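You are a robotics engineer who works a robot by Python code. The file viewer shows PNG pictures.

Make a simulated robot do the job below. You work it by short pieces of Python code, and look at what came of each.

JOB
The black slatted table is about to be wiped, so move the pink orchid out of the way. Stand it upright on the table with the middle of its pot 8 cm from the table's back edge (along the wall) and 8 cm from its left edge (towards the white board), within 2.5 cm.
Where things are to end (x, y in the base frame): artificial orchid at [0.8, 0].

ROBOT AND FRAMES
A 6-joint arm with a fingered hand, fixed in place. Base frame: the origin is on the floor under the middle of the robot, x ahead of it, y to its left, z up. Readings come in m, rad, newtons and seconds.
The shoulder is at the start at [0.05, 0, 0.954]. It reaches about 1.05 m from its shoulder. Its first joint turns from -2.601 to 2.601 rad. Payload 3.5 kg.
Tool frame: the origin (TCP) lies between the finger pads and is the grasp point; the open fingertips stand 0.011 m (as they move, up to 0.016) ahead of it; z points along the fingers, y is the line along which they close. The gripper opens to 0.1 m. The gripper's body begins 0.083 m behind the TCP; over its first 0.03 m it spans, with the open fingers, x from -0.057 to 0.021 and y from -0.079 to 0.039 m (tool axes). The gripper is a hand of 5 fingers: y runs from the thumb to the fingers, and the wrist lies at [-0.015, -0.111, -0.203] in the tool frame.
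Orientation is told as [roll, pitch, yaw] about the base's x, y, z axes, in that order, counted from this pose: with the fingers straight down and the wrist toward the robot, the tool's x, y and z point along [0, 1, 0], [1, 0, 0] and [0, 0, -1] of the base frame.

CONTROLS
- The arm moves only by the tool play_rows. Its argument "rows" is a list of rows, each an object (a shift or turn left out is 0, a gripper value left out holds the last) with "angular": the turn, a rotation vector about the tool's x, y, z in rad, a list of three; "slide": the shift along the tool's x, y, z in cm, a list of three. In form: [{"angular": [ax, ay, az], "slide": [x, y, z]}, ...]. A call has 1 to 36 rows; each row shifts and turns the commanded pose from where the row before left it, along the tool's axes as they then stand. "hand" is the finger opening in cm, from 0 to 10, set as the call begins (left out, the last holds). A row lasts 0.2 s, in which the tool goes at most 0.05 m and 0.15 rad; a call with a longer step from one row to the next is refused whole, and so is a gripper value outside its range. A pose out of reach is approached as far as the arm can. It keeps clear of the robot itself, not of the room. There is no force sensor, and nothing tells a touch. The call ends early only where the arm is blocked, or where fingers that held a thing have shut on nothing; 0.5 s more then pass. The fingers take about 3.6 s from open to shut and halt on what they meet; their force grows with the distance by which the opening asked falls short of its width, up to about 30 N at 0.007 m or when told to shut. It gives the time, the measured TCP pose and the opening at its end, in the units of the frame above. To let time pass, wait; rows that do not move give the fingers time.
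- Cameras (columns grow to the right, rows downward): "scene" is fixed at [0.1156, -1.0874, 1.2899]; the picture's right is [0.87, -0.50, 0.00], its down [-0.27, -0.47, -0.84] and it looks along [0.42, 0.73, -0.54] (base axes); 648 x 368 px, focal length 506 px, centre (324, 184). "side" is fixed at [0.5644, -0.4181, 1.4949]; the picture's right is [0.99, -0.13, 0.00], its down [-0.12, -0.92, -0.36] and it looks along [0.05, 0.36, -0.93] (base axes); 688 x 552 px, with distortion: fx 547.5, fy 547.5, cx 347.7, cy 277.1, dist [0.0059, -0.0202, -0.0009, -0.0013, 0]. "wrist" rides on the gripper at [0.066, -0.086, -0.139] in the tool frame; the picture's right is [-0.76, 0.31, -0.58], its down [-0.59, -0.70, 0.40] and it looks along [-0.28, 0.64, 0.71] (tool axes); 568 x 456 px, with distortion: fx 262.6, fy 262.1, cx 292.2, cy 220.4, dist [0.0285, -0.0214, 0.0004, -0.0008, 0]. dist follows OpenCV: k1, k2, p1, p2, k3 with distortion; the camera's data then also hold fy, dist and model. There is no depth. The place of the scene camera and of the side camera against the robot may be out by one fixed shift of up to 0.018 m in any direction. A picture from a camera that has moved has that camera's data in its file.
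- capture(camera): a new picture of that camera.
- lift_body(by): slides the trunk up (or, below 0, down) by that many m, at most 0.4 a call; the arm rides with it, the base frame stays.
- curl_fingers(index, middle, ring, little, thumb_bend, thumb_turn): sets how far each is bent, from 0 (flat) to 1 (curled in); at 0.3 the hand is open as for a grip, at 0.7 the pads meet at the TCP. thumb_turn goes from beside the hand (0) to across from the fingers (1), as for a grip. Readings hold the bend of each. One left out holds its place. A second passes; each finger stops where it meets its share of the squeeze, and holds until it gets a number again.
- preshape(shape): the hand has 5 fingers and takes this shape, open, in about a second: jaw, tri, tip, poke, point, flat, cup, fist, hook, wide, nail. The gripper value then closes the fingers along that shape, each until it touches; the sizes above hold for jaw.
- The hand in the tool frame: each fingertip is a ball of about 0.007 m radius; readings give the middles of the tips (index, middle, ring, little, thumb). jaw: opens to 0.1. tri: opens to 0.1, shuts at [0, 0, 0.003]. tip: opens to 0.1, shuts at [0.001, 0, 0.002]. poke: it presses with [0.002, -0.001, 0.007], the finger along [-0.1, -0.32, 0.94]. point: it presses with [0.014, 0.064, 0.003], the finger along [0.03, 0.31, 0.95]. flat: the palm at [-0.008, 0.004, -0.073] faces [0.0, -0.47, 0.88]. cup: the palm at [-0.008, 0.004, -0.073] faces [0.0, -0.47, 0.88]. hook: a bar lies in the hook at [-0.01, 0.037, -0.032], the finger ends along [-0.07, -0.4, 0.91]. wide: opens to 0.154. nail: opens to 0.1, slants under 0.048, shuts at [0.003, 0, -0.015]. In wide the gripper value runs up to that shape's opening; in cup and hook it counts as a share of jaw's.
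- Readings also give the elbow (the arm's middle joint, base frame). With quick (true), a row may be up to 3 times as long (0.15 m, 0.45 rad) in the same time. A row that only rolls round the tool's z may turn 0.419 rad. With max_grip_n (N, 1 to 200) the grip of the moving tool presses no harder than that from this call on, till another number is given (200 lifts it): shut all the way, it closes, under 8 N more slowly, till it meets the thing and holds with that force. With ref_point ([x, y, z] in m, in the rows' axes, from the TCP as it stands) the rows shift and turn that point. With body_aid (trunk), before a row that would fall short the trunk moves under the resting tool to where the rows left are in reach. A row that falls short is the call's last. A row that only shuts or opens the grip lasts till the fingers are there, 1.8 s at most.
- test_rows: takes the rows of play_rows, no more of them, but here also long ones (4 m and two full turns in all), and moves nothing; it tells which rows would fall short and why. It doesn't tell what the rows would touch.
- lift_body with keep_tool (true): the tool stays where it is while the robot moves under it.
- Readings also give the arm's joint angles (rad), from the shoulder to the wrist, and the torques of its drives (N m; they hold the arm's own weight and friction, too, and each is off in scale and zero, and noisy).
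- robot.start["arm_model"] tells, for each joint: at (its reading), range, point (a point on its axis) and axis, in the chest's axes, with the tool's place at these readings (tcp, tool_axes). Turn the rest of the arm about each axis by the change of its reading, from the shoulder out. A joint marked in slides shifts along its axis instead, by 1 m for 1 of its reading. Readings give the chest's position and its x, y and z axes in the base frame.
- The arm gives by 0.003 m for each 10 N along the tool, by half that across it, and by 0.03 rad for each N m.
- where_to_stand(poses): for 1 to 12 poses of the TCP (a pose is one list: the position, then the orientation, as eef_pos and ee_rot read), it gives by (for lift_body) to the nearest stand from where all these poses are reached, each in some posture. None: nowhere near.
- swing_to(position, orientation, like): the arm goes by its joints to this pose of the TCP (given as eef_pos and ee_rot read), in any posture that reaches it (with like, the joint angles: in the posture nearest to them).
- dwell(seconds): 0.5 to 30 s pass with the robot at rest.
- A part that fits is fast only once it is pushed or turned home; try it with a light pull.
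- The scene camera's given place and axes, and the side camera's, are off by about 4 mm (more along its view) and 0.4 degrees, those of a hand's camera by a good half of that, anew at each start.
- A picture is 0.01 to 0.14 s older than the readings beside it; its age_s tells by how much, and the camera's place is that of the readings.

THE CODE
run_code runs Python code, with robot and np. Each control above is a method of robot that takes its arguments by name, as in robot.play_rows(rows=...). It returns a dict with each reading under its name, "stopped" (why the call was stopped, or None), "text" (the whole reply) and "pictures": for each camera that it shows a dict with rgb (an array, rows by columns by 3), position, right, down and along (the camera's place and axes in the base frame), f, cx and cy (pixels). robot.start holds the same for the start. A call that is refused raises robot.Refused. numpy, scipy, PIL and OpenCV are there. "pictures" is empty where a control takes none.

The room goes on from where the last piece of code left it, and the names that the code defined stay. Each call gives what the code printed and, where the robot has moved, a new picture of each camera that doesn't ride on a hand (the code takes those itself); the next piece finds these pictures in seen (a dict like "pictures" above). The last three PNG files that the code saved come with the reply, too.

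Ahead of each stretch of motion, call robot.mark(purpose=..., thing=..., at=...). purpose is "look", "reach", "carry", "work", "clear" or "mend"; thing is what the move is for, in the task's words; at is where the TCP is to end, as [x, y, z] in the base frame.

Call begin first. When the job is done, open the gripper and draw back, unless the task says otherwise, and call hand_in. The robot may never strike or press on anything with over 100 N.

Request:
begin()

```text
The code runs in /workdir/runs/start0.
time: 0.0
eef_pos: [0.528, 0.324, 0.6895]
ee_rot: [-0.001, 0.002, -0.001]
finger_gap: 0.0999
shape: jaw
bend: [0.3, 0.3, 0.3, 0.3, 0.3, 0.98]
fingertips: [[0.0065, 0.0553, -0.0002], [-0.0103, 0.057, 0.0046], [-0.028, 0.0573, -0.0001], [-0.0432, 0.0532, -0.0214], [0.0004, -0.0574, 0.0028]]
joint angles: [-0.7, 1.447, 0.0, 0.003, -0.485, -0.983, 0.876]
joint torques: [-1.01, 14.03, -0.18, -3.58, -0.57, 0.52, 0.05]
elbow: [0.341, 0.2455, 0.9046]
trunk travel left (down, up): [-0.449, 0.261]
chest position: [0.0002, 0.002, 0.9532]
chest axes: [[1.0, 0.0, -0.0003], [0.0, 1.0, -0.0014], [0.0003, 0.0014, 1.0]]
at 0 s; pictures: scene, side
```

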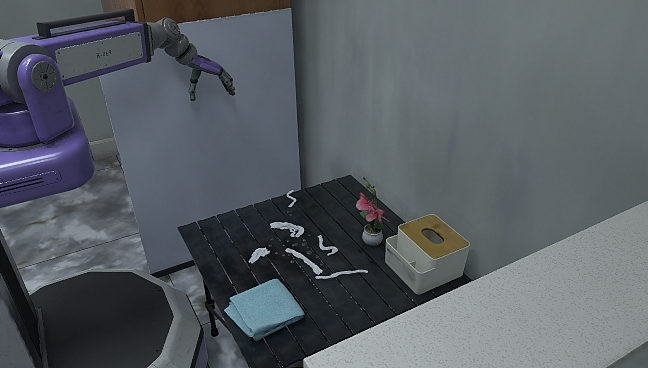

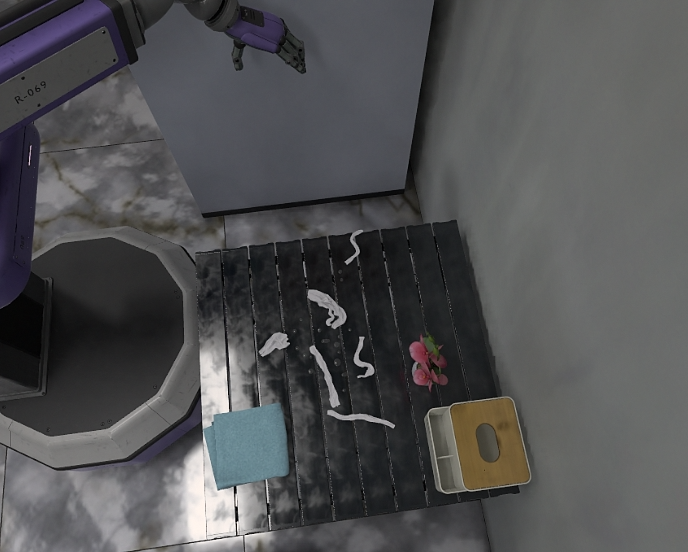

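```python
from PIL import Image
import json
s=robot.start
print({k:v for k,v in s.items() if k not in('pictures','text')})
for k,p in s['pictures'].items():
    print(k,{a:b for a,b in p.items() if a!='rgb'})
def crop(p,box,sc,name):
    im=Image.fromarray(np.asarray(p['rgb']).astype(np.uint8)).crop(box)
    im=im.resize((im.width*sc,im.height*sc),Image.BICUBIC); im.save(name)
P=s['pictures']
crop(P['scene'],(330,160,430,270),9,'a.png')
crop(P['side'],(380,300,480,420),8,'b.png')
w=robot.capture(camera='wrist')
print(w.keys())
pw=w['pictures']['wrist']
print({a:b for a,b in pw.items() if a!='rgb'})
crop(pw,(0,0,568,456),2,'c.png')
```

```text
{'stopped': None, 'time': 0.0, 'eef_pos': [0.528, 0.324, 0.6895], 'ee_rot': [-0.001, 0.002, -0.001], 'finger_gap': 0.0999, 'shape': 'jaw', 'bend': [0.3, 0.3, 0.3, 0.3, 0.3, 0.98], 'fingertips': [[0.0065, 0.0553, -0.0002], [-0.0103, 0.057, 0.0046], [-0.028, 0.0573, -0.0001], [-0.0432, 0.0532, -0.0214], [0.0004, -0.0574, 0.0028]], 'joint angles': [-0.7, 1.447, 0.0, 0.003, -0.485, -0.983, 0.876], 'joint torques': [-1.01, 14.03, -0.18, -3.58, -0.57, 0.52, 0.05], 'elbow': [0.341, 0.2455, 0.9046], 'trunk travel left (down, up)': [-0.449, 0.261], 'chest position': [0.0002, 0.002, 0.9532], 'chest axes': [[1.0, 0.0, -0.0003], [0.0, 1.0, -0.0014], [0.0003, 0.0014, 1.0]], 'arm_model': {'at': [-0.6997, 1.44618, 0.0, 0.00367, -0.48468, -0.98227, 0.87685], 'range': [[-2.56563, 2.56563], [0.66323, 2.40855], [0.0, 0.0], [0.0, 0.33161], [-2.86234, 2.86234], [-2.00713, 2.00713], [-3.00197, 3.00197]], 'point': [[0.0497, -0.0012, -0.1297], [0.0497, -0.0013, 0.0003], [0.323, 0.2287, -0.044], [0.341, 0.2439, -0.0469], [0.341, 0.2439, -0.0469], [0.4169, 0.3078, -0.0592], [0.456, 0.3079, -0.1111]], 'axis': [[0.0003, 0.0014, -1.0], [0.644, -0.7651, -0.0009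], [0.0, 0.0, 0.0], [0.7592, 0.6391, -0.1231], [0.7592, 0.6391, -0.1231], [0.6139, -0.6403, 0.4616], [0.6013, 0.0005, -0.799]], 'slides': [False, False, False, True, False, False, False], 'tcp': [0.528, 0.323, -0.2622], 'tool_axes': [[0.0004, 1.0, 0.001], [1.0, -0.0004, -0.0006], [-0.0006, 0.001, -1.0]]}}
scene {'position': array([ 0.1156, -1.0874,  1.2899]), 'right': array([ 0.8682, -0.4962,  0.    ]), 'down': array([-0.2676, -0.4683, -0.8421]), 'along': array([ 0.4178,  0.7311, -0.5393]), 'f': 505.5, 'cx': 324.0, 'cy': 184.0, 'age_s': 0.123}
wrist {'position': array([0.4435, 0.3921, 0.8293]), 'right': array([ 0.3081, -0.7561,  0.5774]), 'down': array([-0.7038, -0.5895, -0.3965]), 'along': array([ 0.6401, -0.2842, -0.7138]), 'f': 262.6, 'cx': 292.2, 'cy': 220.4, 'fy': 262.1, 'dist': array([ 0.0285, -0.0214,  0.0004, -0.0008,  0.    ]), 'model': 'radial', 'age_s': 0.125}
side {'position': array([ 0.5644, -0.4181,  1.4949]), 'right': array([ 0.9911, -0.1328,  0.    ]), 'down': array([-0.1239, -0.9248, -0.3596]), 'along': array([ 0.0478,  0.3565, -0.9331]), 'f': 547.5, 'cx': 347.7, 'cy': 277.1, 'fy': 547.5, 'dist': array([ 0.0059, -0.0202, -0.0009, -0.0013,  0.    ]), 'model': 'radial', 'age_s': 0.095}
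dict_keys(['stopped', 'text', 'taken', 'pictures'])
{'position': array([0.4435, 0.3921, 0.8293]), 'right': array([ 0.3081, -0.7561,  0.5774]), 'down': array([-0.7038, -0.5895, -0.3965]), 'along': array([ 0.6401, -0.2842, -0.7138]), 'f': 262.6, 'cx': 292.2, 'cy': 220.4, 'fy': 262.1, 'dist': array([ 0.0285, -0.0214,  0.0004, -0.0008,  0.    ]), 'model': 'radial', 'age_s': 0.125}
at 0 s; pictures: a.png, b.png, c.png
```

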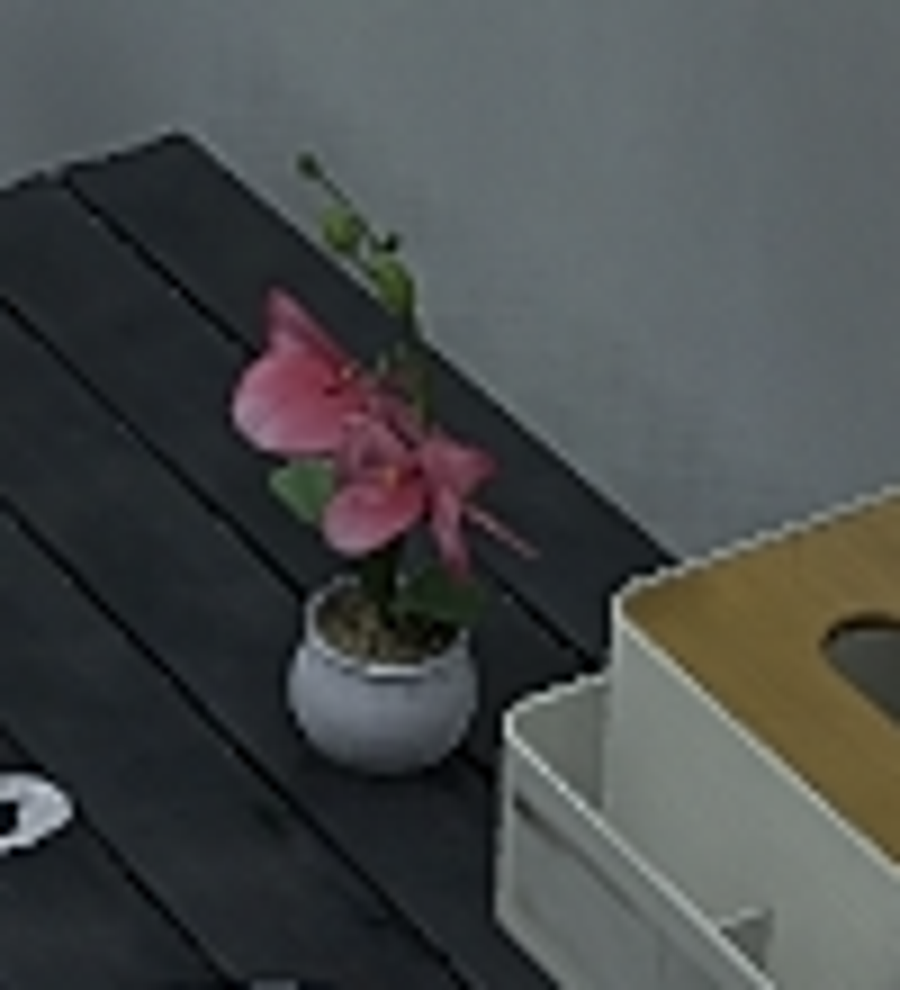

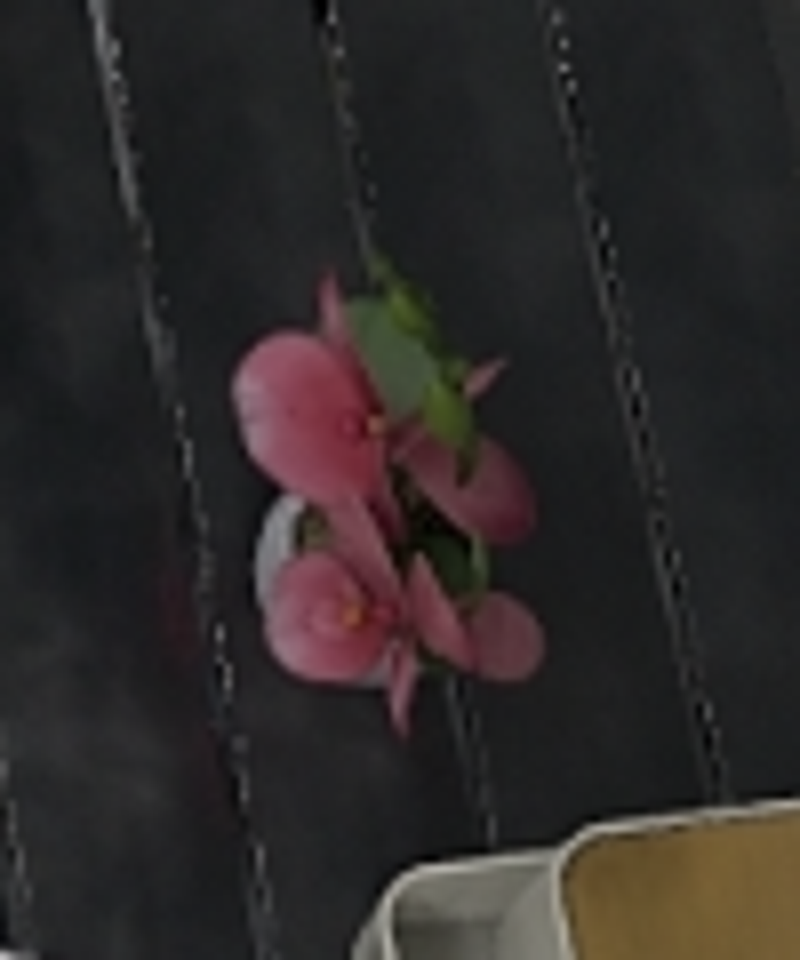

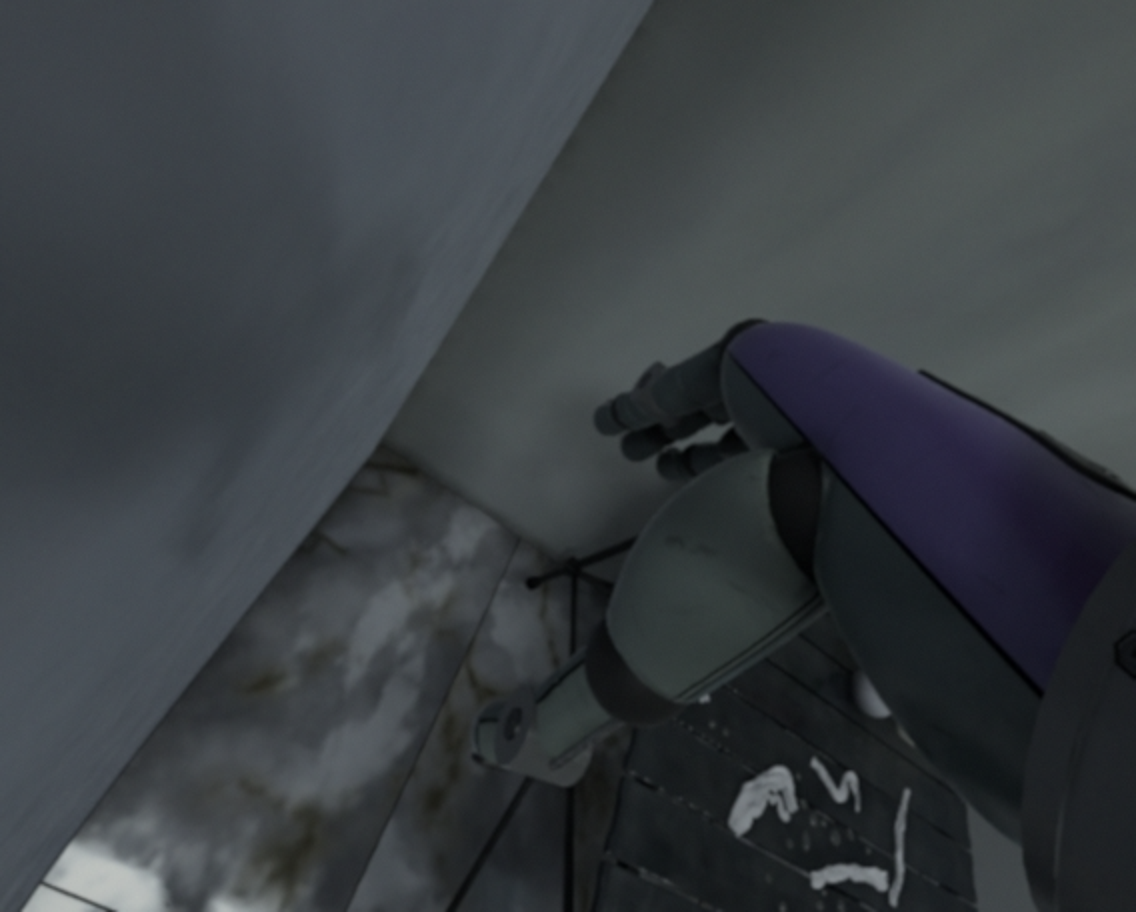

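```python
import cv2
def crop(p,box,sc,name,g=1.0):
    a=np.asarray(p['rgb']).astype(float)/255
    a=(a**g*255).clip(0,255).astype(np.uint8)
    im=Image.fromarray(a).crop(box)
    im=im.resize((im.width*sc,im.height*sc),Image.BICUBIC); im.save(name)
crop(P['scene'],(160,150,490,368),4,'a.png',0.65)
crop(P['side'],(180,200,550,552),4,'b.png',0.65)
```

```text
at 0 s; pictures: a.png, b.png
```

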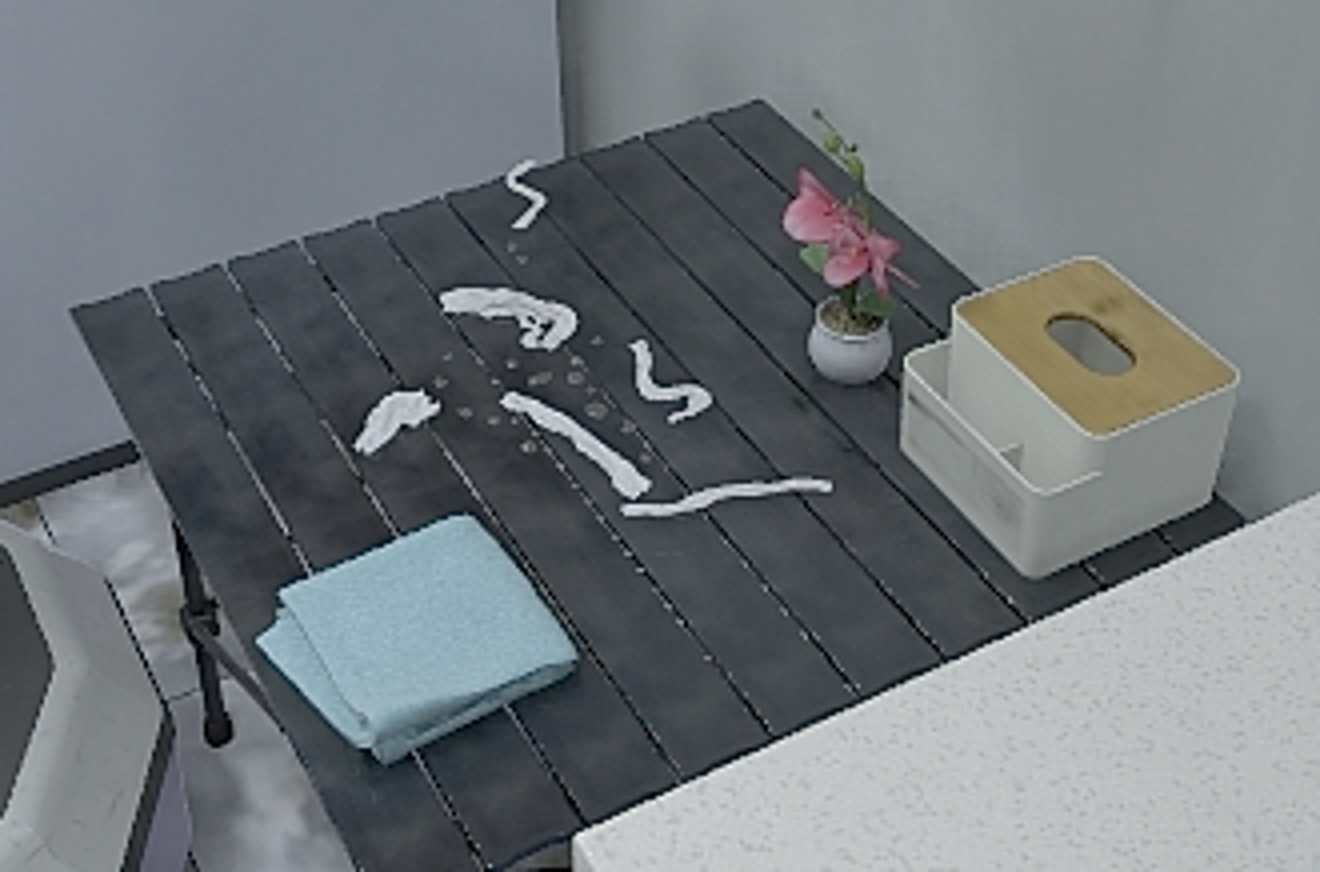

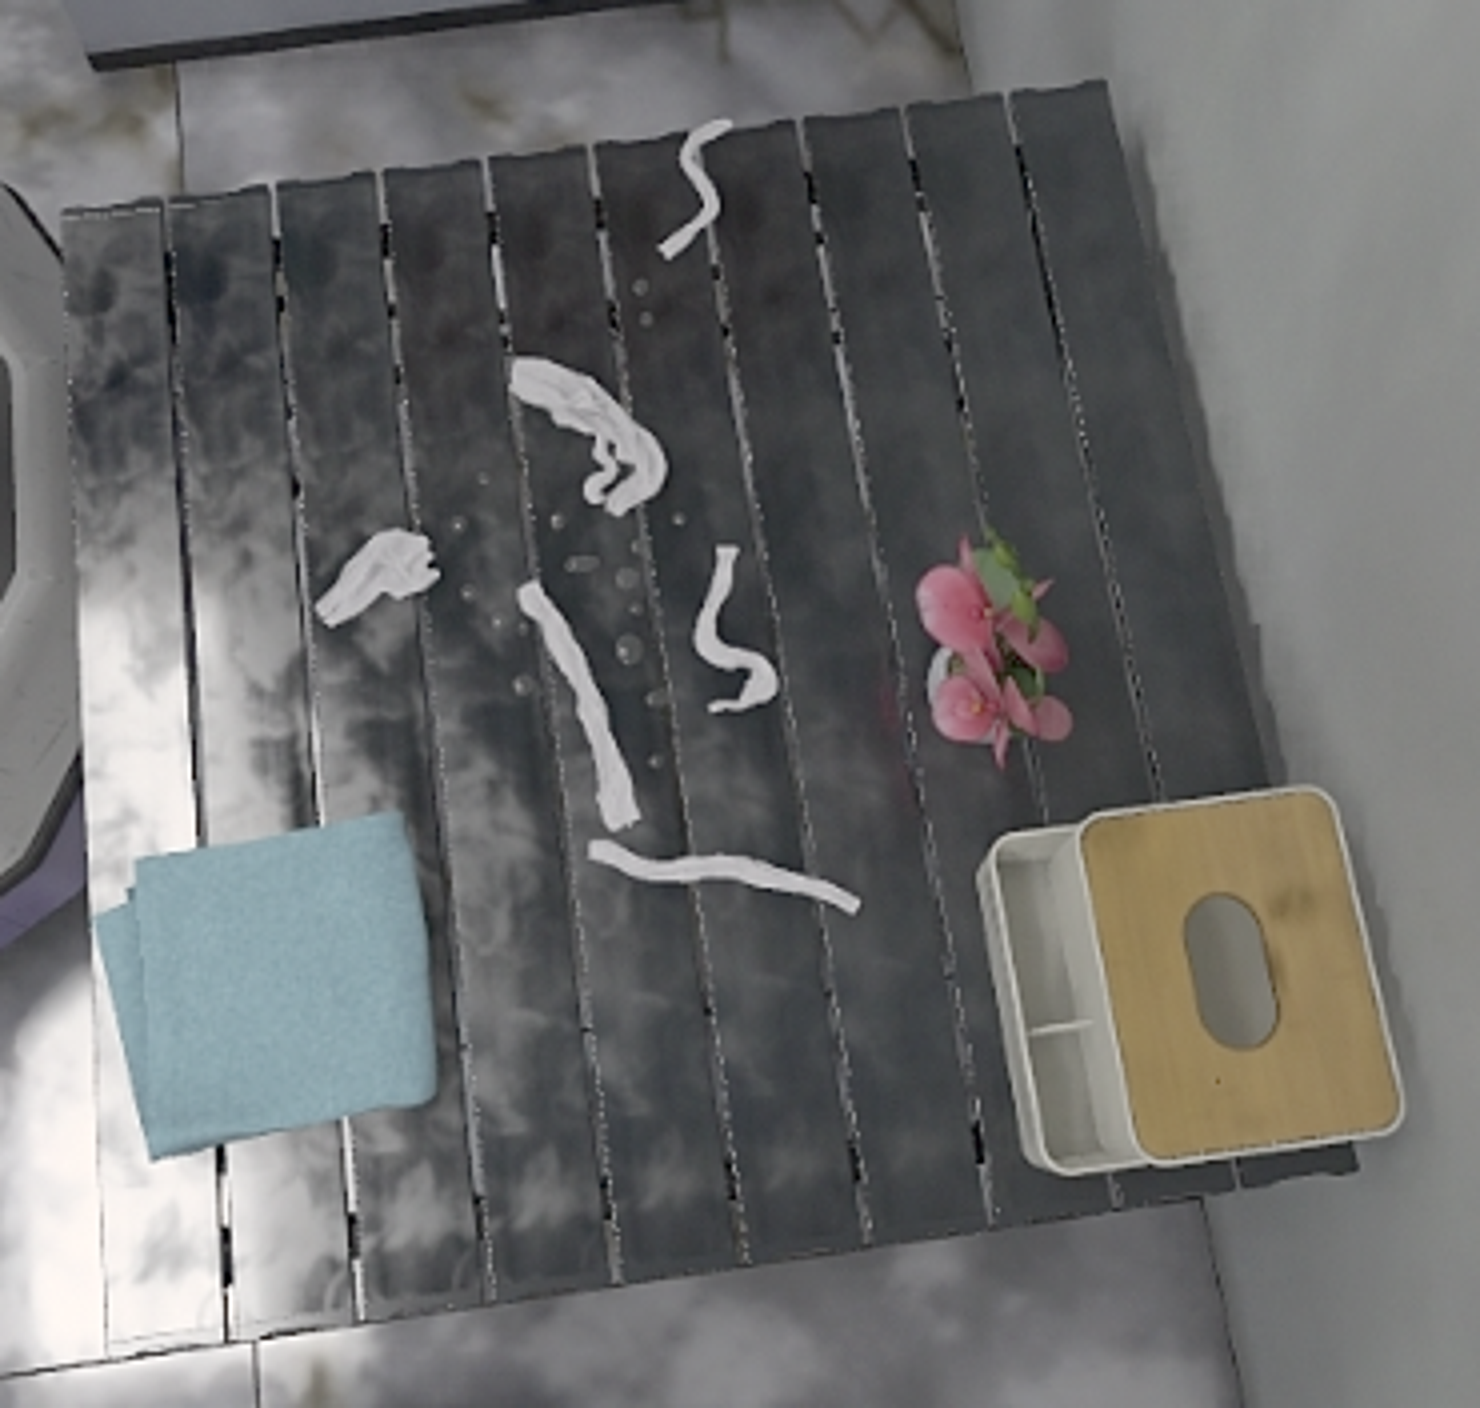

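```python
def KD(p):
    K=np.array([[p['f'],0,p['cx']],[0,p.get('fy',p['f']),p['cy']],[0,0,1.]])
    return K,np.array(p.get('dist',np.zeros(5)),float)
def Rc(p): return np.array([p['right'],p['down'],p['along']],float)
def ray(p,uv):
    K,D=KD(p)
    x=cv2.undistortPoints(np.array([[uv]],float),K,D)[0,0]
    d=Rc(p).T@np.array([x[0],x[1],1]); return np.array(p['position']),d/np.linalg.norm(d)
def proj(p,X):
    X=np.atleast_2d(np.array(X,float)); K,D=KD(p)
    Xc=(X-np.array(p['position']))@Rc(p).T
    return cv2.projectPoints(Xc,np.zeros(3),np.zeros(3),K,D)[0][:,0]
def tri(*obs):
    A=np.zeros((3,3));b=np.zeros(3);rs=[]
    for p,uv in obs:
        o,d=ray(p,uv);M=np.eye(3)-np.outer(d,d);A+=M;b+=M@o;rs.append((M,o))
    X=np.linalg.solve(A,b)
    return X,[round(float(np.linalg.norm(M@(X-o))),4) for M,o in rs]
def onz(p,uv,z):
    o,d=ray(p,uv);return o+d*(z-o[2])/d[2]
np.set_printoptions(precision=4,suppress=True)
sa=lambda x,y:(160+x/4-.5,150+y/4-.5)
sb=lambda x,y:(180+x/4-.5,200+y/4-.5)
pairs={'BL':((762,98),(1105,80)),'FL':((69,308),(62,210)),'s1':((535,162),(730,124)),'s2':((517,226),(663,252)),'s3':((831,486),(857,908)),'s4':((623,511),(590,850)),'s5':((637,342),(728,548)),'s6':((360,451),(323,618)),'s7':((506,398),(527,588)),
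'boxTL':((953,302),(1075,822)),'boxTR':((1090,256),(1328,786)),'boxBR':((1241,378),(1403,1128)),'boxBL':((1098,440),(1142,1162)),'boxlowTL':((903,357),(988,838)),'boxlowBL':((1040,497),(1050,1170))}
for k,(a,b) in pairs.items(): print(k,*tri((P['scene'],sa(*a)),(P['side'],sb(*b))))
ca=lambda x,y:(330+x/9-.5,160+y/9-.5)
cb=lambda x,y:(380+x/8-.5,300+y/8-.5)
pairs={'tip':((305,165),(378,268)),'bud1':((342,228),(405,305)),'bud2':((392,280),(447,410)),'fl1':((348,372),(376,425)),'fl2':((393,476),(352,612)),'pettop':((277,290),(329,268)),'petR':((535,555),(400,738)),'petL':((235,410),(235,390)),'pet2L':((330,535),(268,635)),'leaf':((272,475),(350,300)),'petback':((493,463),(540,650))}
for k,(a,b) in pairs.items(): print(k,*tri((P['scene'],ca(*a)),(P['side'],cb(*b))))
```

```text
BL [0.8731 0.0829 0.4374] [0.007, 0.007]
FL [0.3115 0.0813 0.4398] [0.0035, 0.0035]
s1 [0.6677 0.0804 0.4447] [0.0064, 0.0064]
s2 [0.6216 0.0148 0.4409] [0.0047, 0.0047]
s3 [ 0.6685 -0.3255  0.4356] [0.0048, 0.0048]
s4 [ 0.5469 -0.2819  0.4361] [0.004, 0.004]
s5 [ 0.6324 -0.1461  0.4395] [0.0043, 0.0043]
s6 [ 0.4296 -0.1533  0.4372] [0.0031, 0.0031]
s7 [ 0.5313 -0.1523  0.4375] [0.0041, 0.0041]
boxTL [ 0.7596 -0.3125  0.5346] [0.0066, 0.0066]
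boxTR [ 0.8727 -0.3103  0.527 ] [0.005, 0.005]
boxBR [ 0.8693 -0.4514  0.5283] [0.0044, 0.0044]
boxBL [ 0.7605 -0.4504  0.5271] [0.0056, 0.0056]
boxlowTL [ 0.726  -0.3107  0.5038] [0.0065, 0.0065]
boxlowBL [ 0.7258 -0.4484  0.4982] [0.0043, 0.0043]
tip [ 0.7292 -0.2022  0.6212] [0.005, 0.005]
bud1 [ 0.7384 -0.2062  0.5998] [0.0063, 0.0063]
bud2 [ 0.7431 -0.2272  0.5926] [0.0049, 0.0049]
fl1 [ 0.7334 -0.2219  0.5618] [0.0052, 0.0052]
fl2 [ 0.7225 -0.2601  0.5534] [0.0056, 0.0056]
pettop [ 0.7288 -0.1894  0.5725] [0.0065, 0.0065]
petR [ 0.7371 -0.2919  0.5419] [0.0149, 0.0149]
petL [ 0.7059 -0.2072  0.5494] [0.0048, 0.0048]
pet2L [ 0.7046 -0.2594  0.5393] [0.0042, 0.0042]
leaf [ 0.7432 -0.176   0.4936] [0.0032, 0.0032]
petback [ 0.7566 -0.2699  0.5516] [0.0002, 0.0002]
at 0 s; pictures: none, as the robot has not moved
```

```python
from scipy.spatial.transform import Rotation as Rot, Slerp
from PIL import ImageDraw
R0=np.array([[0,1,0],[1,0,0],[0,0,-1.]]).T
def Rof(r): return Rot.from_euler('xyz',r['ee_rot']).as_matrix()@R0
def rpy(R): return Rot.from_matrix(R@R0.T).as_euler('xyz')
def tips(r): return np.array(r['eef_pos'])+np.array(r['fingertips'])@Rof(r).T
def view(p,box,sc,name,pts=None,g=0.7,rad=2):
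    a=np.asarray(p['rgb']).astype(float)/255
    a=(a**g*255).clip(0,255).astype(np.uint8)
    im=Image.fromarray(a).crop(box)
    im=im.resize((im.width*sc,im.height*sc),Image.BICUBIC)
    if pts is not None:
        d=ImageDraw.Draw(im)
        for u,v in proj(p,pts):
            x=(u+.5-box[0])*sc;y=(v+.5-box[1])*sc
            d.ellipse((x-rad,y-rad,x+rad,y+rad),fill=(255,255,0))
    im.save(name)
T=tips(s)
view(P['scene'],(140,10,250,110),9,'a.png',T)
view(P['side'],(190,0,320,90),8,'b.png',T)
view(pw,(284,300,500,456),5,'c.png',[[0.6216,0.0148,0.44],[0.6685,-0.3255,0.4356],[0.5469,-0.2819,0.4361],[0.6324,-0.1461,0.4395],[0.5313,-0.1523,0.4375]])
```

```text
at 0 s; pictures: a.png, b.png, c.png
```

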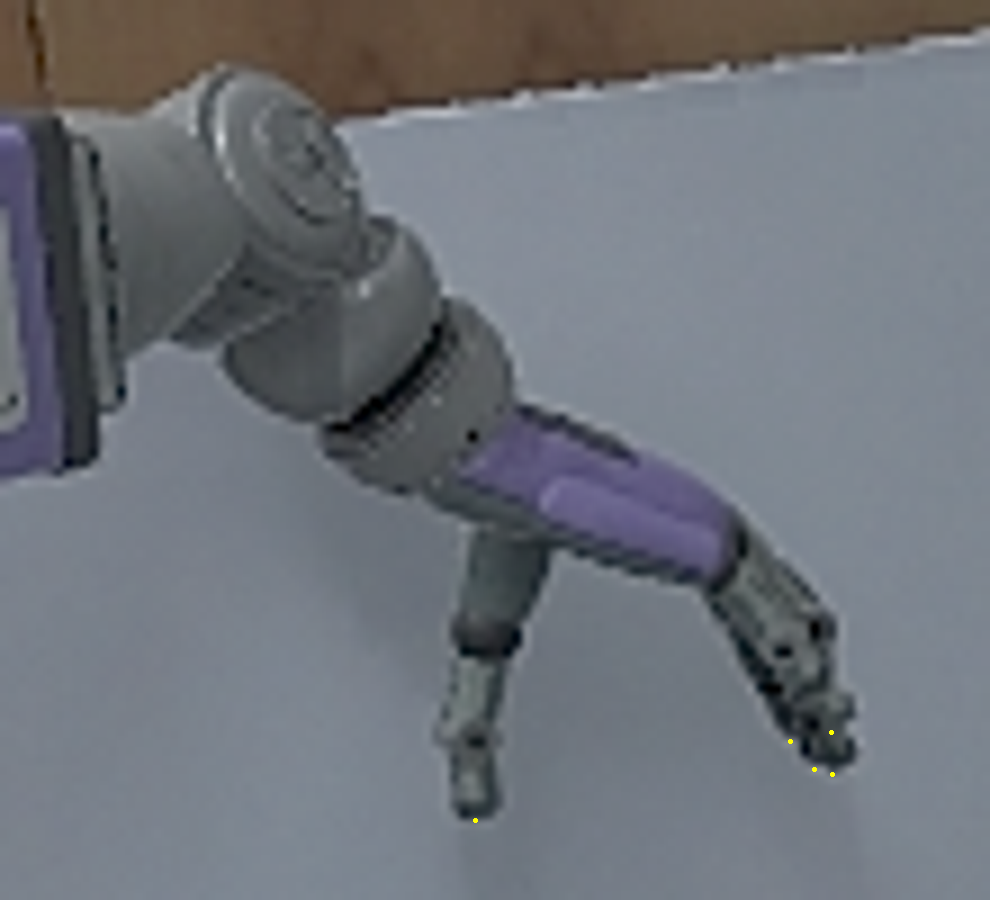

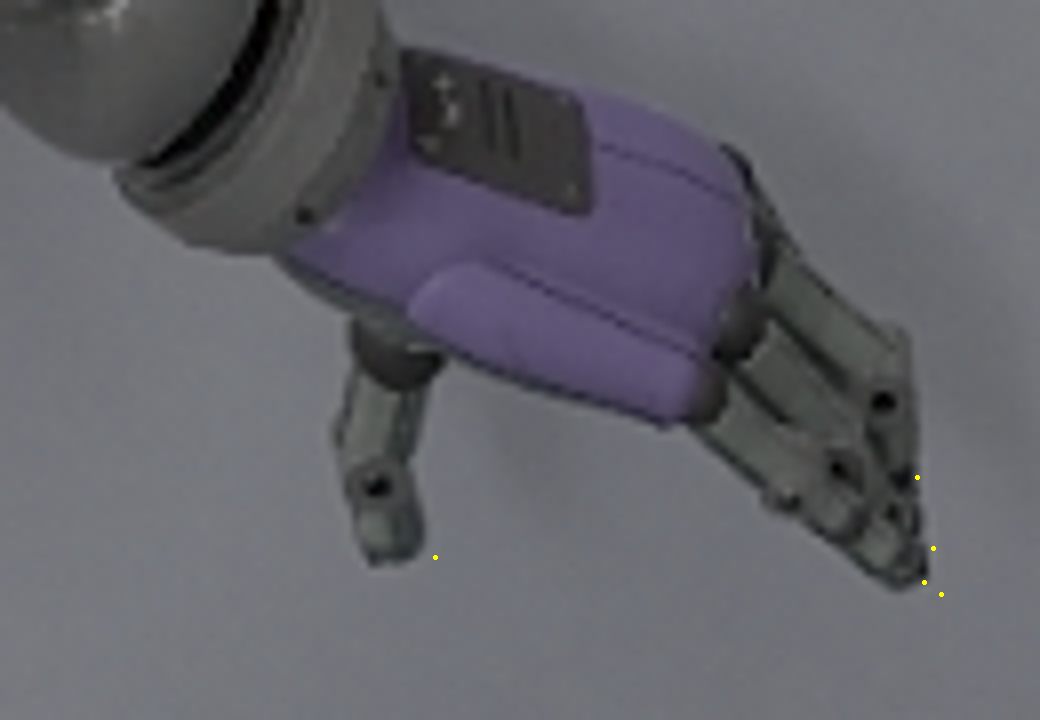

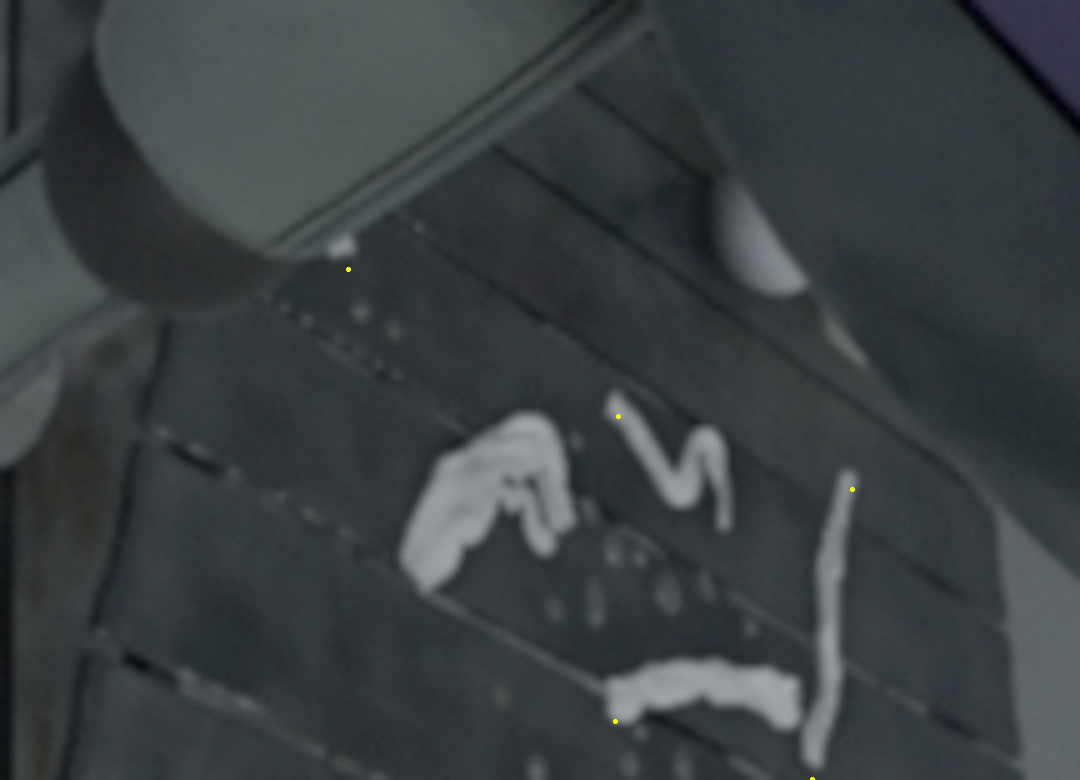

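```python
from scipy.optimize import least_squares
def cr(box,sc): return lambda x,y:(box[0]+x/sc-.5,box[1]+y/sc-.5)
wc=cr((284,300),5)
def adj(p,dt,dr,shift=np.zeros(3)):
    q=dict(p);R=Rc(p)
    q['position']=np.array(p['position'])+R.T@dt+shift
    R2=Rot.from_rotvec(dr).as_matrix()@R
    q['right'],q['down'],q['along']=R2
    return q
PIC={'sc':('scene',P['scene']),'si':('side',P['side']),'w0':('wrist',pw)}
# name: (on table?, {pic:uv})
OBS={'BL':(1,{'sc':sa(762,98),'si':sb(1105,80)}),'FL':(1,{'sc':sa(69,308),'si':sb(62,210)}),
's1':(1,{'sc':sa(535,162),'si':sb(730,124)}),
's2':(1,{'sc':sa(517,226),'si':sb(663,252),'w0':wc(343,255)}),
's3':(1,{'sc':sa(831,486),'si':sb(857,908),'w0':wc(849,470)}),
's4':(1,{'sc':sa(623,511),'si':sb(590,850),'w0':wc(812,766)}),
's5':(1,{'sc':sa(637,342),'si':sb(728,548),'w0':wc(611,398)}),
's6':(1,{'sc':sa(360,451),'si':sb(323,618)}),
's7':(1,{'sc':sa(506,398),'si':sb(527,588),'w0':wc(608,700)}),
's8':(1,{'sc':sa(669,419),'si':sb(709,708),'w0':wc(724,531)}),
'd1':(1,{'sc':sa(512,247),'si':sb(641,287),'w0':wc(361,311)}),
'd2':(1,{'sc':sa(521,260),'si':sb(646,319),'w0':wc(394,330)}),
'd3':(1,{'sc':sa(597,409),'si':sb(628,650),'w0':wc(668,594)}),
'd4':(1,{'sc':sa(576,377),'si':sb(627,577),'w0':wc(615,549)}),
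'fl1':(0,{'sc':ca(348,372),'si':cb(376,425)}),'fl2':(0,{'sc':ca(393,476),'si':cb(352,612)}),'tip':(0,{'sc':ca(305,165),'si':cb(378,268)})}
KN=[('sc',T[4],cr((140,10),9)(476,798)),('si',T[4],cr((190,0),8)(392,537)),('w0',T[0],(612/2-.5,417/2-.5)),('w0',T[1],(637/2-.5,445/2-.5)),('w0',T[2],(673/2-.5,464/2-.5))]
def cam(x,kind,p):
    i={'scene':3,'side':9,'wrist':15}[kind]
    return adj(p,x[i:i+3],x[i+3:i+6],x[:3] if kind!='wrist' else np.zeros(3))
def BA():
    names=list(OBS)
    x0=np.r_[np.zeros(21),0.44,np.concatenate([tri(*[(PIC[k][1],uv) for k,uv in OBS[n][1].items()])[0] for n in names])]
    sig=np.r_[[.009]*3,[.003,.003,.006],[.005]*3,[.003,.003,.006],[.005]*3,[.002,.002,.003],[.003]*3]
    def res(x):
        C={k:cam(x,*v) for k,v in PIC.items()}
        r=[x[:21]/sig]
        for i,n in enumerate(names):
            X=x[22+3*i:25+3*i]
            if OBS[n][0]: r.append([(X[2]-x[21])/.0007])
            for k,uv in OBS[n][1].items(): r.append((proj(C[k],X)[0]-uv)/(.5 if k in('sc','si','w0') else 1.))
        for k,X,uv in KN: r.append((proj(C[k],X)[0]-uv)/(1.5 if k[0]=='w' else .7))
        return np.concatenate(r)
    o=least_squares(res,x0,loss='soft_l1',x_scale=.01)
    cov=np.linalg.inv(o.jac.T@o.jac)
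    print('cost',o.cost,'par',o.x[:21],'ztab',o.x[21],'+-',cov[21,21]**.5)
    return o.x,{n:o.x[22+3*i:25+3*i] for i,n in enumerate(names)}
X,PT=BA();print(PT)
SC=cam(X,'scene',P['scene']);SI=cam(X,'side',P['side']);W0=cam(X,'wrist',pw);zt=X[21]
for k,(a,b) in pairs.items(): print(k,*tri((SC,ca(*a)),(SI,cb(*b))))
print('pot',tri((SC,ca(383,690)),(SI,cb(358,582))))
print('rim',tri((SC,ca(387,625)),(SI,cb(370,562))))
for k,(a,b) in {'boxTL':((953,302),(1075,822)),'boxlowTL':((903,357),(988,838))}.items(): print(k,*tri((SC,sa(*a)),(SI,sb(*b))))
print('BR',onz(SI,sb(1360,1170),zt),'FR',onz(SI,sb(106,1355),zt))
print('board',onz(SI,(203,217),0),onz(SI,(405,193),0),'wall',onz(SI,sb(970,90),0))
```

```text
cost 14.326502182918043 par [ 0.0063 -0.0023 -0.0037 -0.0003  0.0009  0.0032  0.0015  0.0051  0.0015
  0.0009  0.0001 -0.0038  0.0023 -0.0011 -0.0031 -0.001   0.0025  0.0008
  0.0008  0.0007 -0.0008] ztab 0.43059121489477264 +- 0.002456335841294721
{'BL': array([0.8773, 0.0817, 0.4305]), 'FL': array([0.3144, 0.0816, 0.4305]), 's1': array([0.6727, 0.0835, 0.4308]), 's2': array([0.6256, 0.0136, 0.4314]), 's3': array([ 0.6726, -0.3287,  0.4305]), 's4': array([ 0.5499, -0.2857,  0.431 ]), 's5': array([ 0.637 , -0.1481,  0.431 ]), 's6': array([ 0.4332, -0.1559,  0.4306]), 's7': array([ 0.5351, -0.1545,  0.4304]), 's8': array([ 0.6156, -0.2265,  0.431 ]), 'd1': array([ 0.612 , -0.0032,  0.4302]), 'd2': array([ 0.6121, -0.021 ,  0.4302]), 'd3': array([ 0.581 , -0.1922,  0.4301]), 'd4': array([ 0.5849, -0.1561,  0.4303]), 'fl1': array([ 0.7373, -0.2246,  0.5558]), 'fl2': array([ 0.7262, -0.2629,  0.5479]), 'tip': array([ 0.7335, -0.2044,  0.6147])}
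tip [ 0.7334 -0.2043  0.6147] [0.0001, 0.0001]
bud1 [ 0.7426 -0.2085  0.5934] [0.0012, 0.0012]
bud2 [ 0.7472 -0.2297  0.5866] [0.0002, 0.0002]
fl1 [ 0.7374 -0.2245  0.5558] [0.0, 0.0]
fl2 [ 0.7264 -0.263   0.5479] [0.0006, 0.0006]
pettop [ 0.733  -0.1916  0.566 ] [0.0013, 0.0013]
petR [ 0.741  -0.2948  0.5365] [0.0097, 0.0097]
petL [ 0.7099 -0.2097  0.5432] [0.0002, 0.0002]
pet2L [ 0.7084 -0.2623  0.5339] [0.0008, 0.0008]
leaf [ 0.7472 -0.1785  0.4875] [0.0021, 0.0021]
petback [ 0.7603 -0.2731  0.5467] [0.0055, 0.0055]
pot (array([ 0.7451, -0.2394,  0.4492]), [0.0004, 0.0004])
rim (array([ 0.7449, -0.2394,  0.4732]), [0.0005, 0.0005])
boxTL [ 0.7632 -0.3158  0.5299] [0.0013, 0.0013]
boxlowTL [ 0.7295 -0.314   0.4991] [0.0014, 0.0014]
BR [ 0.8787 -0.474   0.4306] FR [ 0.3131 -0.4724  0.4306]
board [0.2393 0.399  0.    ] [0.8636 0.3975 0.    ] wall [0.8975 0.2917 0.    ]
at 0 s; pictures: none, as the robot has not moved
```

```python
def Rgrasp(th,ro,yaw):
    B=np.array([[0,0,1],[0,-1,0],[1,0,0.]]).T
    return Rot.from_euler('z',yaw,degrees=True).as_matrix()@Rot.from_euler('y',th,degrees=True).as_matrix()@B@Rot.from_euler('z',-ro,degrees=True).as_matrix()
RG=Rgrasp(32,12,-8);print(RG,rpy(RG))
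def mkrows(p,R,poses):
    rows=[]
    for q,Q in poses:
        rows.append({'slide':(100*R.T@(q-p)).tolist(),'angular':Rot.from_matrix(R.T@Q).as_rotvec().tolist()});p,R=q,Q
    return rows
def ease(n):
    t=np.arange(1,n+1)/n;return t*t*(3-2*t)
def line(p,R,q,Q,n):
    sl=Slerp([0,1],Rot.from_matrix([R,Q]))
    return [(p+(q-p)*t,sl(t).as_matrix()) for t in ease(n)]
pot=np.array([0.745,-0.2394,zt])
G=pot+np.array([-0.004,0,0.029])
PRE=G-0.10*RG[:,2]
p0=np.array(s['eef_pos']);Rs=Rof(s)
path=line(p0,Rs,PRE,RG,22)
rows=mkrows(p0,Rs,path)
print(PRE,max(np.linalg.norm(r['slide']) for r in rows),max(np.linalg.norm(r['angular']) for r in rows))
goal=np.array([0.798,0.002,zt]);D=G+goal-pot;up=np.array([0,0,.03])
print(robot.test_rows(rows=mkrows(p0,Rs,path+[(G,RG),(G+up,RG),(D+up,RG),(D,RG),(D-.12*RG[:,2],RG)]))['text'])
am=s['arm_model'];ch=np.array(s['chest position']);CA=np.array(s['chest axes']).T
def fk(q):
    M=np.eye(4)
    for i in range(7):
        a=np.array(am['axis'][i]);pt=np.array(am['point'][i]);d=q[i]-am['at'][i];A=np.eye(4)
        if am['slides'][i]:A[:3,3]=a*d
        else:A[:3,:3]=Rot.from_rotvec(a*d).as_matrix();A[:3,3]=pt-A[:3,:3]@pt
        M=M@A
    return ch+CA@(M[:3,:3]@am['tcp']+M[:3,3]),CA@M[:3,:3]@np.array(am['tool_axes']).T
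def ik(p,R,q0):
    def f(q):
        a,A=fk(q);return np.r_[a-p,.3*Rot.from_matrix(A.T@R).as_rotvec(),1e-3*(q-q0)]
    return least_squares(f,q0).x
q=np.array(am['at'])
for p,R in path+[(G,RG),(D,RG),(D-.12*RG[:,2],RG)]:
    q=ik(p,R,q);print(q.round(2),'cam',(p+R@[.066,-.086,-.139]).round(3),'wrist',(p+R@[-.015,-.111,-.203]).round(3))
```

```text
[[ 0.5422 -0.027   0.8398]
 [ 0.1337 -0.984  -0.118 ]
 [ 0.8295  0.1763 -0.5299]] [ 1.0023 -0.1772 -1.5983]
[ 0.657  -0.2276  0.5126] 4.0352334127256695 0.119269026645151
would fall short: row 2, 3, 4, 5, 6, 7, 8, 9, 10, 11, 12, 13, 14, 15, 16, 17, 18, 19, 20, 21, 22, 23, 24, 25, 26, 27 (row 2: joint 3 at its end (1 is at the shoulder); short by 0.011 m and 0.035 rad; another posture of the arm reaches the last pose; with body_aid the robot looks for a place from which the rows are in reach)
fingertips at the last pose, as now bent (base frame): [[0.696, -0.037, 0.539], [0.69, -0.041, 0.523], [0.677, -0.043, 0.511], [0.651, -0.039, 0.509], [0.698, 0.073, 0.512]]
[-0.69  1.44 -0.    0.   -0.49 -0.97  0.89] cam [0.443 0.387 0.827] wrist [0.417 0.306 0.891]
[-0.68  1.43 -0.   -0.   -0.51 -0.95  0.92] cam [0.445 0.378 0.824] wrist [0.416 0.297 0.886]
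[-0.66  1.41 -0.   -0.01 -0.54 -0.92  0.97] cam [0.447 0.364 0.818] wrist [0.414 0.283 0.878]
[-0.63  1.38 -0.   -0.02 -0.58 -0.87  1.03] cam [0.451 0.345 0.81 ] wrist [0.411 0.264 0.867]
[-0.59  1.34 -0.   -0.04 -0.63 -0.81  1.12] cam [0.455 0.322 0.801] wrist [0.409 0.243 0.854]
[-0.55  1.3   0.   -0.05 -0.71 -0.75  1.24] cam [0.461 0.296 0.79 ] wrist [0.406 0.218 0.838]
[-0.5   1.25 -0.   -0.06 -0.8  -0.68  1.38] cam [0.467 0.267 0.778] wrist [0.404 0.192 0.82 ]
[-0.44  1.2  -0.   -0.06 -0.92 -0.61  1.55] cam [0.474 0.236 0.764] wrist [0.403 0.165 0.8  ]
[-0.37  1.14 -0.   -0.06 -1.07 -0.56  1.76] cam [0.482 0.203 0.751] wrist [0.403 0.138 0.78 ]
[-0.3   1.09 -0.   -0.06 -1.24 -0.52  1.99] cam [0.49  0.169 0.737] wrist [0.404 0.11  0.758]
[-0.23  1.04 -0.   -0.05 -1.43 -0.49  2.24] cam [0.499 0.135 0.723] wrist [0.407 0.084 0.736]
[-0.16  0.99 -0.   -0.04 -1.6  -0.49  2.48] cam [0.509 0.101 0.709] wrist [0.412 0.058 0.714]
[-0.09  0.96 -0.   -0.03 -1.75 -0.5   2.69] cam [0.519 0.068 0.695] wrist [0.418 0.033 0.693]
[-0.03  0.93 -0.   -0.01 -1.86 -0.52  2.87] cam [0.528 0.035 0.682] wrist [0.426 0.01  0.673]
[ 0.03  0.91 -0.    0.01 -1.93 -0.54  3.01] cam [0.538 0.004 0.67 ] wrist [ 0.434 -0.012  0.654]
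[ 0.08  0.9  -0.    0.03 -1.98 -0.56  3.12] cam [ 0.547 -0.024  0.66 ] wrist [ 0.444 -0.032  0.638]
[ 0.12  0.89 -0.    0.04 -2.01 -0.58  3.21] cam [ 0.556 -0.05   0.65 ] wrist [ 0.453 -0.05   0.623]
[ 0.16  0.88 -0.    0.06 -2.02 -0.6   3.28] cam [ 0.563 -0.073  0.642] wrist [ 0.462 -0.065  0.611]
[ 0.19  0.88 -0.    0.07 -2.03 -0.61  3.33] cam [ 0.57  -0.092  0.635] wrist [ 0.47  -0.078  0.601]
[ 0.2   0.88 -0.    0.08 -2.03 -0.62  3.36] cam [ 0.574 -0.106  0.63 ] wrist [ 0.476 -0.088  0.594]
[ 0.22  0.88 -0.    0.09 -2.03 -0.62  3.38] cam [ 0.577 -0.115  0.627] wrist [ 0.48  -0.094  0.59 ]
[ 0.22  0.88 -0.    0.09 -2.03 -0.63  3.39] cam [ 0.578 -0.118  0.626] wrist [ 0.481 -0.096  0.588]
[ 0.21  0.9  -0.    0.19 -1.99 -0.63  3.35] cam [ 0.662 -0.13   0.573] wrist [ 0.565 -0.108  0.535]
[-0.23  0.95 -0.    0.24 -1.6  -0.96  3.18] cam [0.715 0.112 0.573] wrist [0.618 0.133 0.535]
[-0.3   0.94 -0.    0.13 -1.56 -1.02  3.18] cam [0.615 0.126 0.636] wrist [0.518 0.147 0.599]
at 0 s; pictures: scene, side
```

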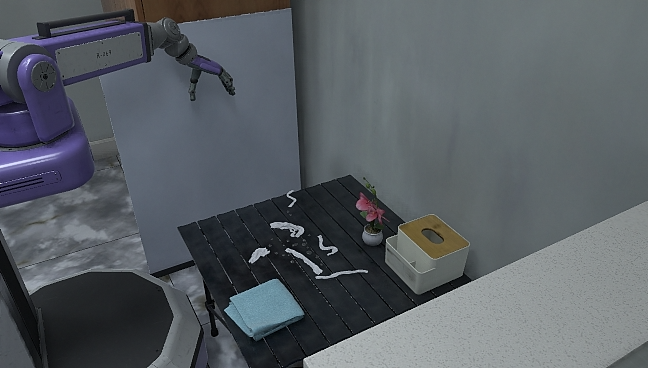

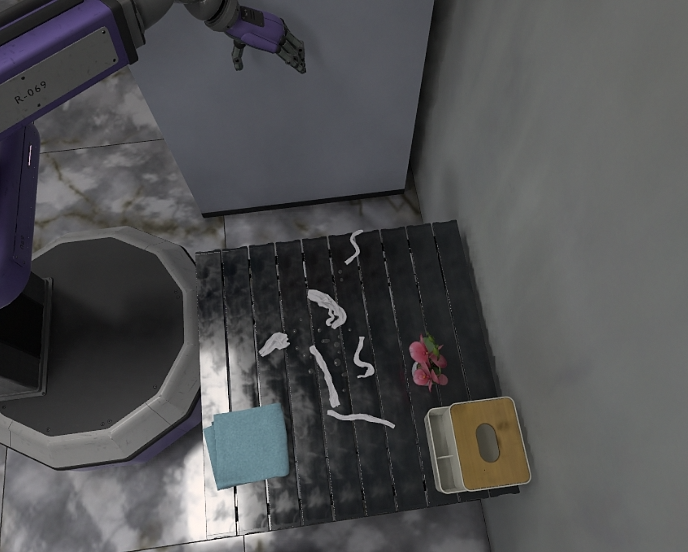

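```python
qs=np.array(am['at'])
qP=ik(PRE,RG,np.array([.22,.88,0,.09,1.11,.63,.25]));print(qP)
HP=np.array([[0,-.068,.011],[.013,.067,.011],[-.05,.06,-.015],[-.058,0,-.08],[.066,-.086,-.139],[-.015,-.111,-.203]])
for t in np.linspace(0,1,11):
    p,R=fk(qs+(qP-qs)*t);H=p+HP@R.T
    print(round(t,1),p.round(3),'max',H.max(0).round(3),'min',H.min(0).round(3))
q=qP
for p,R in [(G,RG),(D,RG),(D-.12*RG[:,2],RG)]:
    q=ik(p,R,q);print(q.round(2))
```

```text
[0.2206 0.8801 0.     0.0937 1.1153 0.6265 0.2466]
0.0 [0.528 0.325 0.69 ] max [0.595 0.391 0.893] min [0.417 0.267 0.679]
0.1 [0.554 0.323 0.664] max [0.621 0.367 0.865] min [0.448 0.253 0.653]
0.2 [0.584 0.313 0.644] max [0.651 0.337 0.835] min [0.474 0.233 0.635]
0.3 [0.618 0.292 0.631] max [0.686 0.304 0.805] min [0.496 0.202 0.62 ]
0.4 [0.655 0.257 0.621] max [0.724 0.278 0.775] min [0.512 0.159 0.608]
0.5 [0.69  0.206 0.612] max [0.758 0.237 0.752] min [0.522 0.116 0.595]
0.6 [0.718 0.138 0.602] max [0.783 0.181 0.733] min [0.526 0.056 0.582]
0.7 [0.734 0.055 0.588] max [0.791 0.109 0.711] min [ 0.524 -0.02   0.566]
0.8 [ 0.731 -0.038  0.568] max [0.778 0.024 0.685] min [ 0.515 -0.114  0.545]
0.9 [ 0.706 -0.135  0.543] max [ 0.738 -0.052  0.657] min [ 0.501 -0.207  0.519]
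1.0 [ 0.657 -0.228  0.513] max [ 0.671 -0.096  0.626] min [ 0.481 -0.293  0.49 ]
[ 0.21  0.9  -0.    0.19  1.15  0.63  0.21]
[-0.23  0.95 -0.    0.24  1.54  0.96  0.04]
[-0.3   0.94 -0.    0.13  1.58  1.02  0.04]
at 0 s; pictures: none, as the robot has not moved
```

```python
ORC=np.array([[.7334,-.2043,.6147],[.733,-.1916,.566],[.7099,-.2097,.5432],[.715,-.195,.545],[.7084,-.2623,.5339],[.7472,-.1785,.4875],[.717,-.239,.45],[.7295,-.314,.499]])
HP=np.array([[0,-.068,.011],[.013,.067,.011],[-.03,.067,.011],[-.05,.06,-.015],[-.058,0,-.08],[.024,.04,-.07],[.066,-.086,-.139],[-.015,-.111,-.203]])
for b in (.14,.16,.17,.18):
    pp=G-b*RG[:,2];qq=ik(pp,RG,qP);dm=9;dev=0
    for t in np.linspace(0,1,101):
        p,R=fk(qs+(qq-qs)*t);H=p+HP@R.T
        dm=min(dm,np.linalg.norm(H[:,None]-ORC,axis=2).min())
        u=(pp-p0)/np.linalg.norm(pp-p0);dev=max(dev,np.linalg.norm(np.cross(p-p0,u)))
    print(b,pp,qq.round(3),'clear',round(dm,3),'dev',round(dev,3))
```

```text
0.14 [ 0.6234 -0.2229  0.5338] [0.227 0.87  0.    0.054 1.096 0.626 0.265] clear 0.021 dev 0.134
0.16 [ 0.6066 -0.2205  0.5444] [0.231 0.865 0.    0.034 1.085 0.626 0.276] clear 0.036 dev 0.129
0.17 [ 0.5982 -0.2193  0.5497] [0.233 0.862 0.    0.025 1.079 0.626 0.281] clear 0.044 dev 0.127
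0.18 [ 0.5898 -0.2182  0.555 ] [ 0.235  0.859 -0.     0.015  1.073  0.626  0.287] clear 0.052 dev 0.124
at 0 s; pictures: none, as the robot has not moved
```

```python
pp=np.array([0.60,-0.18,0.553]);qq=ik(pp,RG,qP);dm=9;ym=0
for t in np.linspace(0,1,101):
    p,R=fk(qs+(qq-qs)*t);H=p+HP@R.T
    dm=min(dm,np.linalg.norm(H[:,None]-ORC,axis=2).min());ym=max(ym,H[:,1].max())
print(qq,dm,ym)
assert dm>0.06 and qq[3]>0.01
robot.mark(purpose='reach',thing='artificial orchid',at=G.tolist())
r=robot.preshape(shape='tri');print(r['text'])
r=robot.swing_to(position=pp.tolist(),orientation=rpy(RG).tolist(),like=qq.tolist());print(r['text'])
r1=r
w1=robot.capture(camera='wrist')['pictures']['wrist']
view(w1,(0,0,568,456),2,'c.png')
```

```text
[ 0.1306  0.8602 -0.      0.0183  1.186   0.6974  0.2305] 0.06210385002671722 0.39072308464
time: 0.9
eef_pos: [0.5277, 0.3239, 0.6897]
ee_rot: [-0.003, 0.002, -0.001]
finger_gap: 0.0996
shape: tri
bend: [0.31, 0.3, 0.9, 0.92, 0.29, 0.98]
fingertips: [[0.0093, 0.0547, -0.0004], [-0.0091, 0.0575, 0.0036], [-0.0232, -0.0145, -0.0343], [-0.0352, -0.0141, -0.0424], [0.0004, -0.0574, 0.0028]]
joint angles: [-0.7, 1.447, 0.0, 0.003, -0.485, -0.984, 0.876]
joint torques: [-1.01, 14.18, -0.39, -3.39, -0.53, 0.5, 0.02]
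elbow: [0.341, 0.2455, 0.9046]
trunk travel left (down, up): [-0.449, 0.261]
chest position: [0.0002, 0.002, 0.9532]
chest axes: [[1.0, 0.0, -0.0003], [0.0, 1.0, -0.0014], [0.0003, 0.0014, 1.0]]
time: 3.6
eef_pos: [0.5996, -0.1797, 0.5533]
ee_rot: [1.0, -0.178, -1.594]
finger_gap: 0.0996
shape: tri
bend: [0.31, 0.3, 0.94, 0.95, 0.29, 0.98]
fingertips: [[0.0093, 0.0547, -0.0004], [-0.0091, 0.0575, 0.0036], [-0.0242, -0.0159, -0.0416], [-0.0342, -0.0159, -0.048], [0.0004, -0.0574, 0.0028]]
joint angles: [0.133, 0.859, 0.0, 0.017, 1.18, 0.693, 0.234]
joint torques: [-1.25, 12.31, -0.44, -17.32, -0.6, 0.83, 0.02]
elbow: [0.346, -0.0389, 0.6941]
trunk travel left (down, up): [-0.449, 0.261]
chest position: [0.0005, 0.0014, 0.9544]
chest axes: [[1.0, 0.0, -0.0004], [0.0, 1.0, -0.0005], [0.0004, 0.0005, 1.0]]
at 4 s; pictures: scene, side, c.png
```

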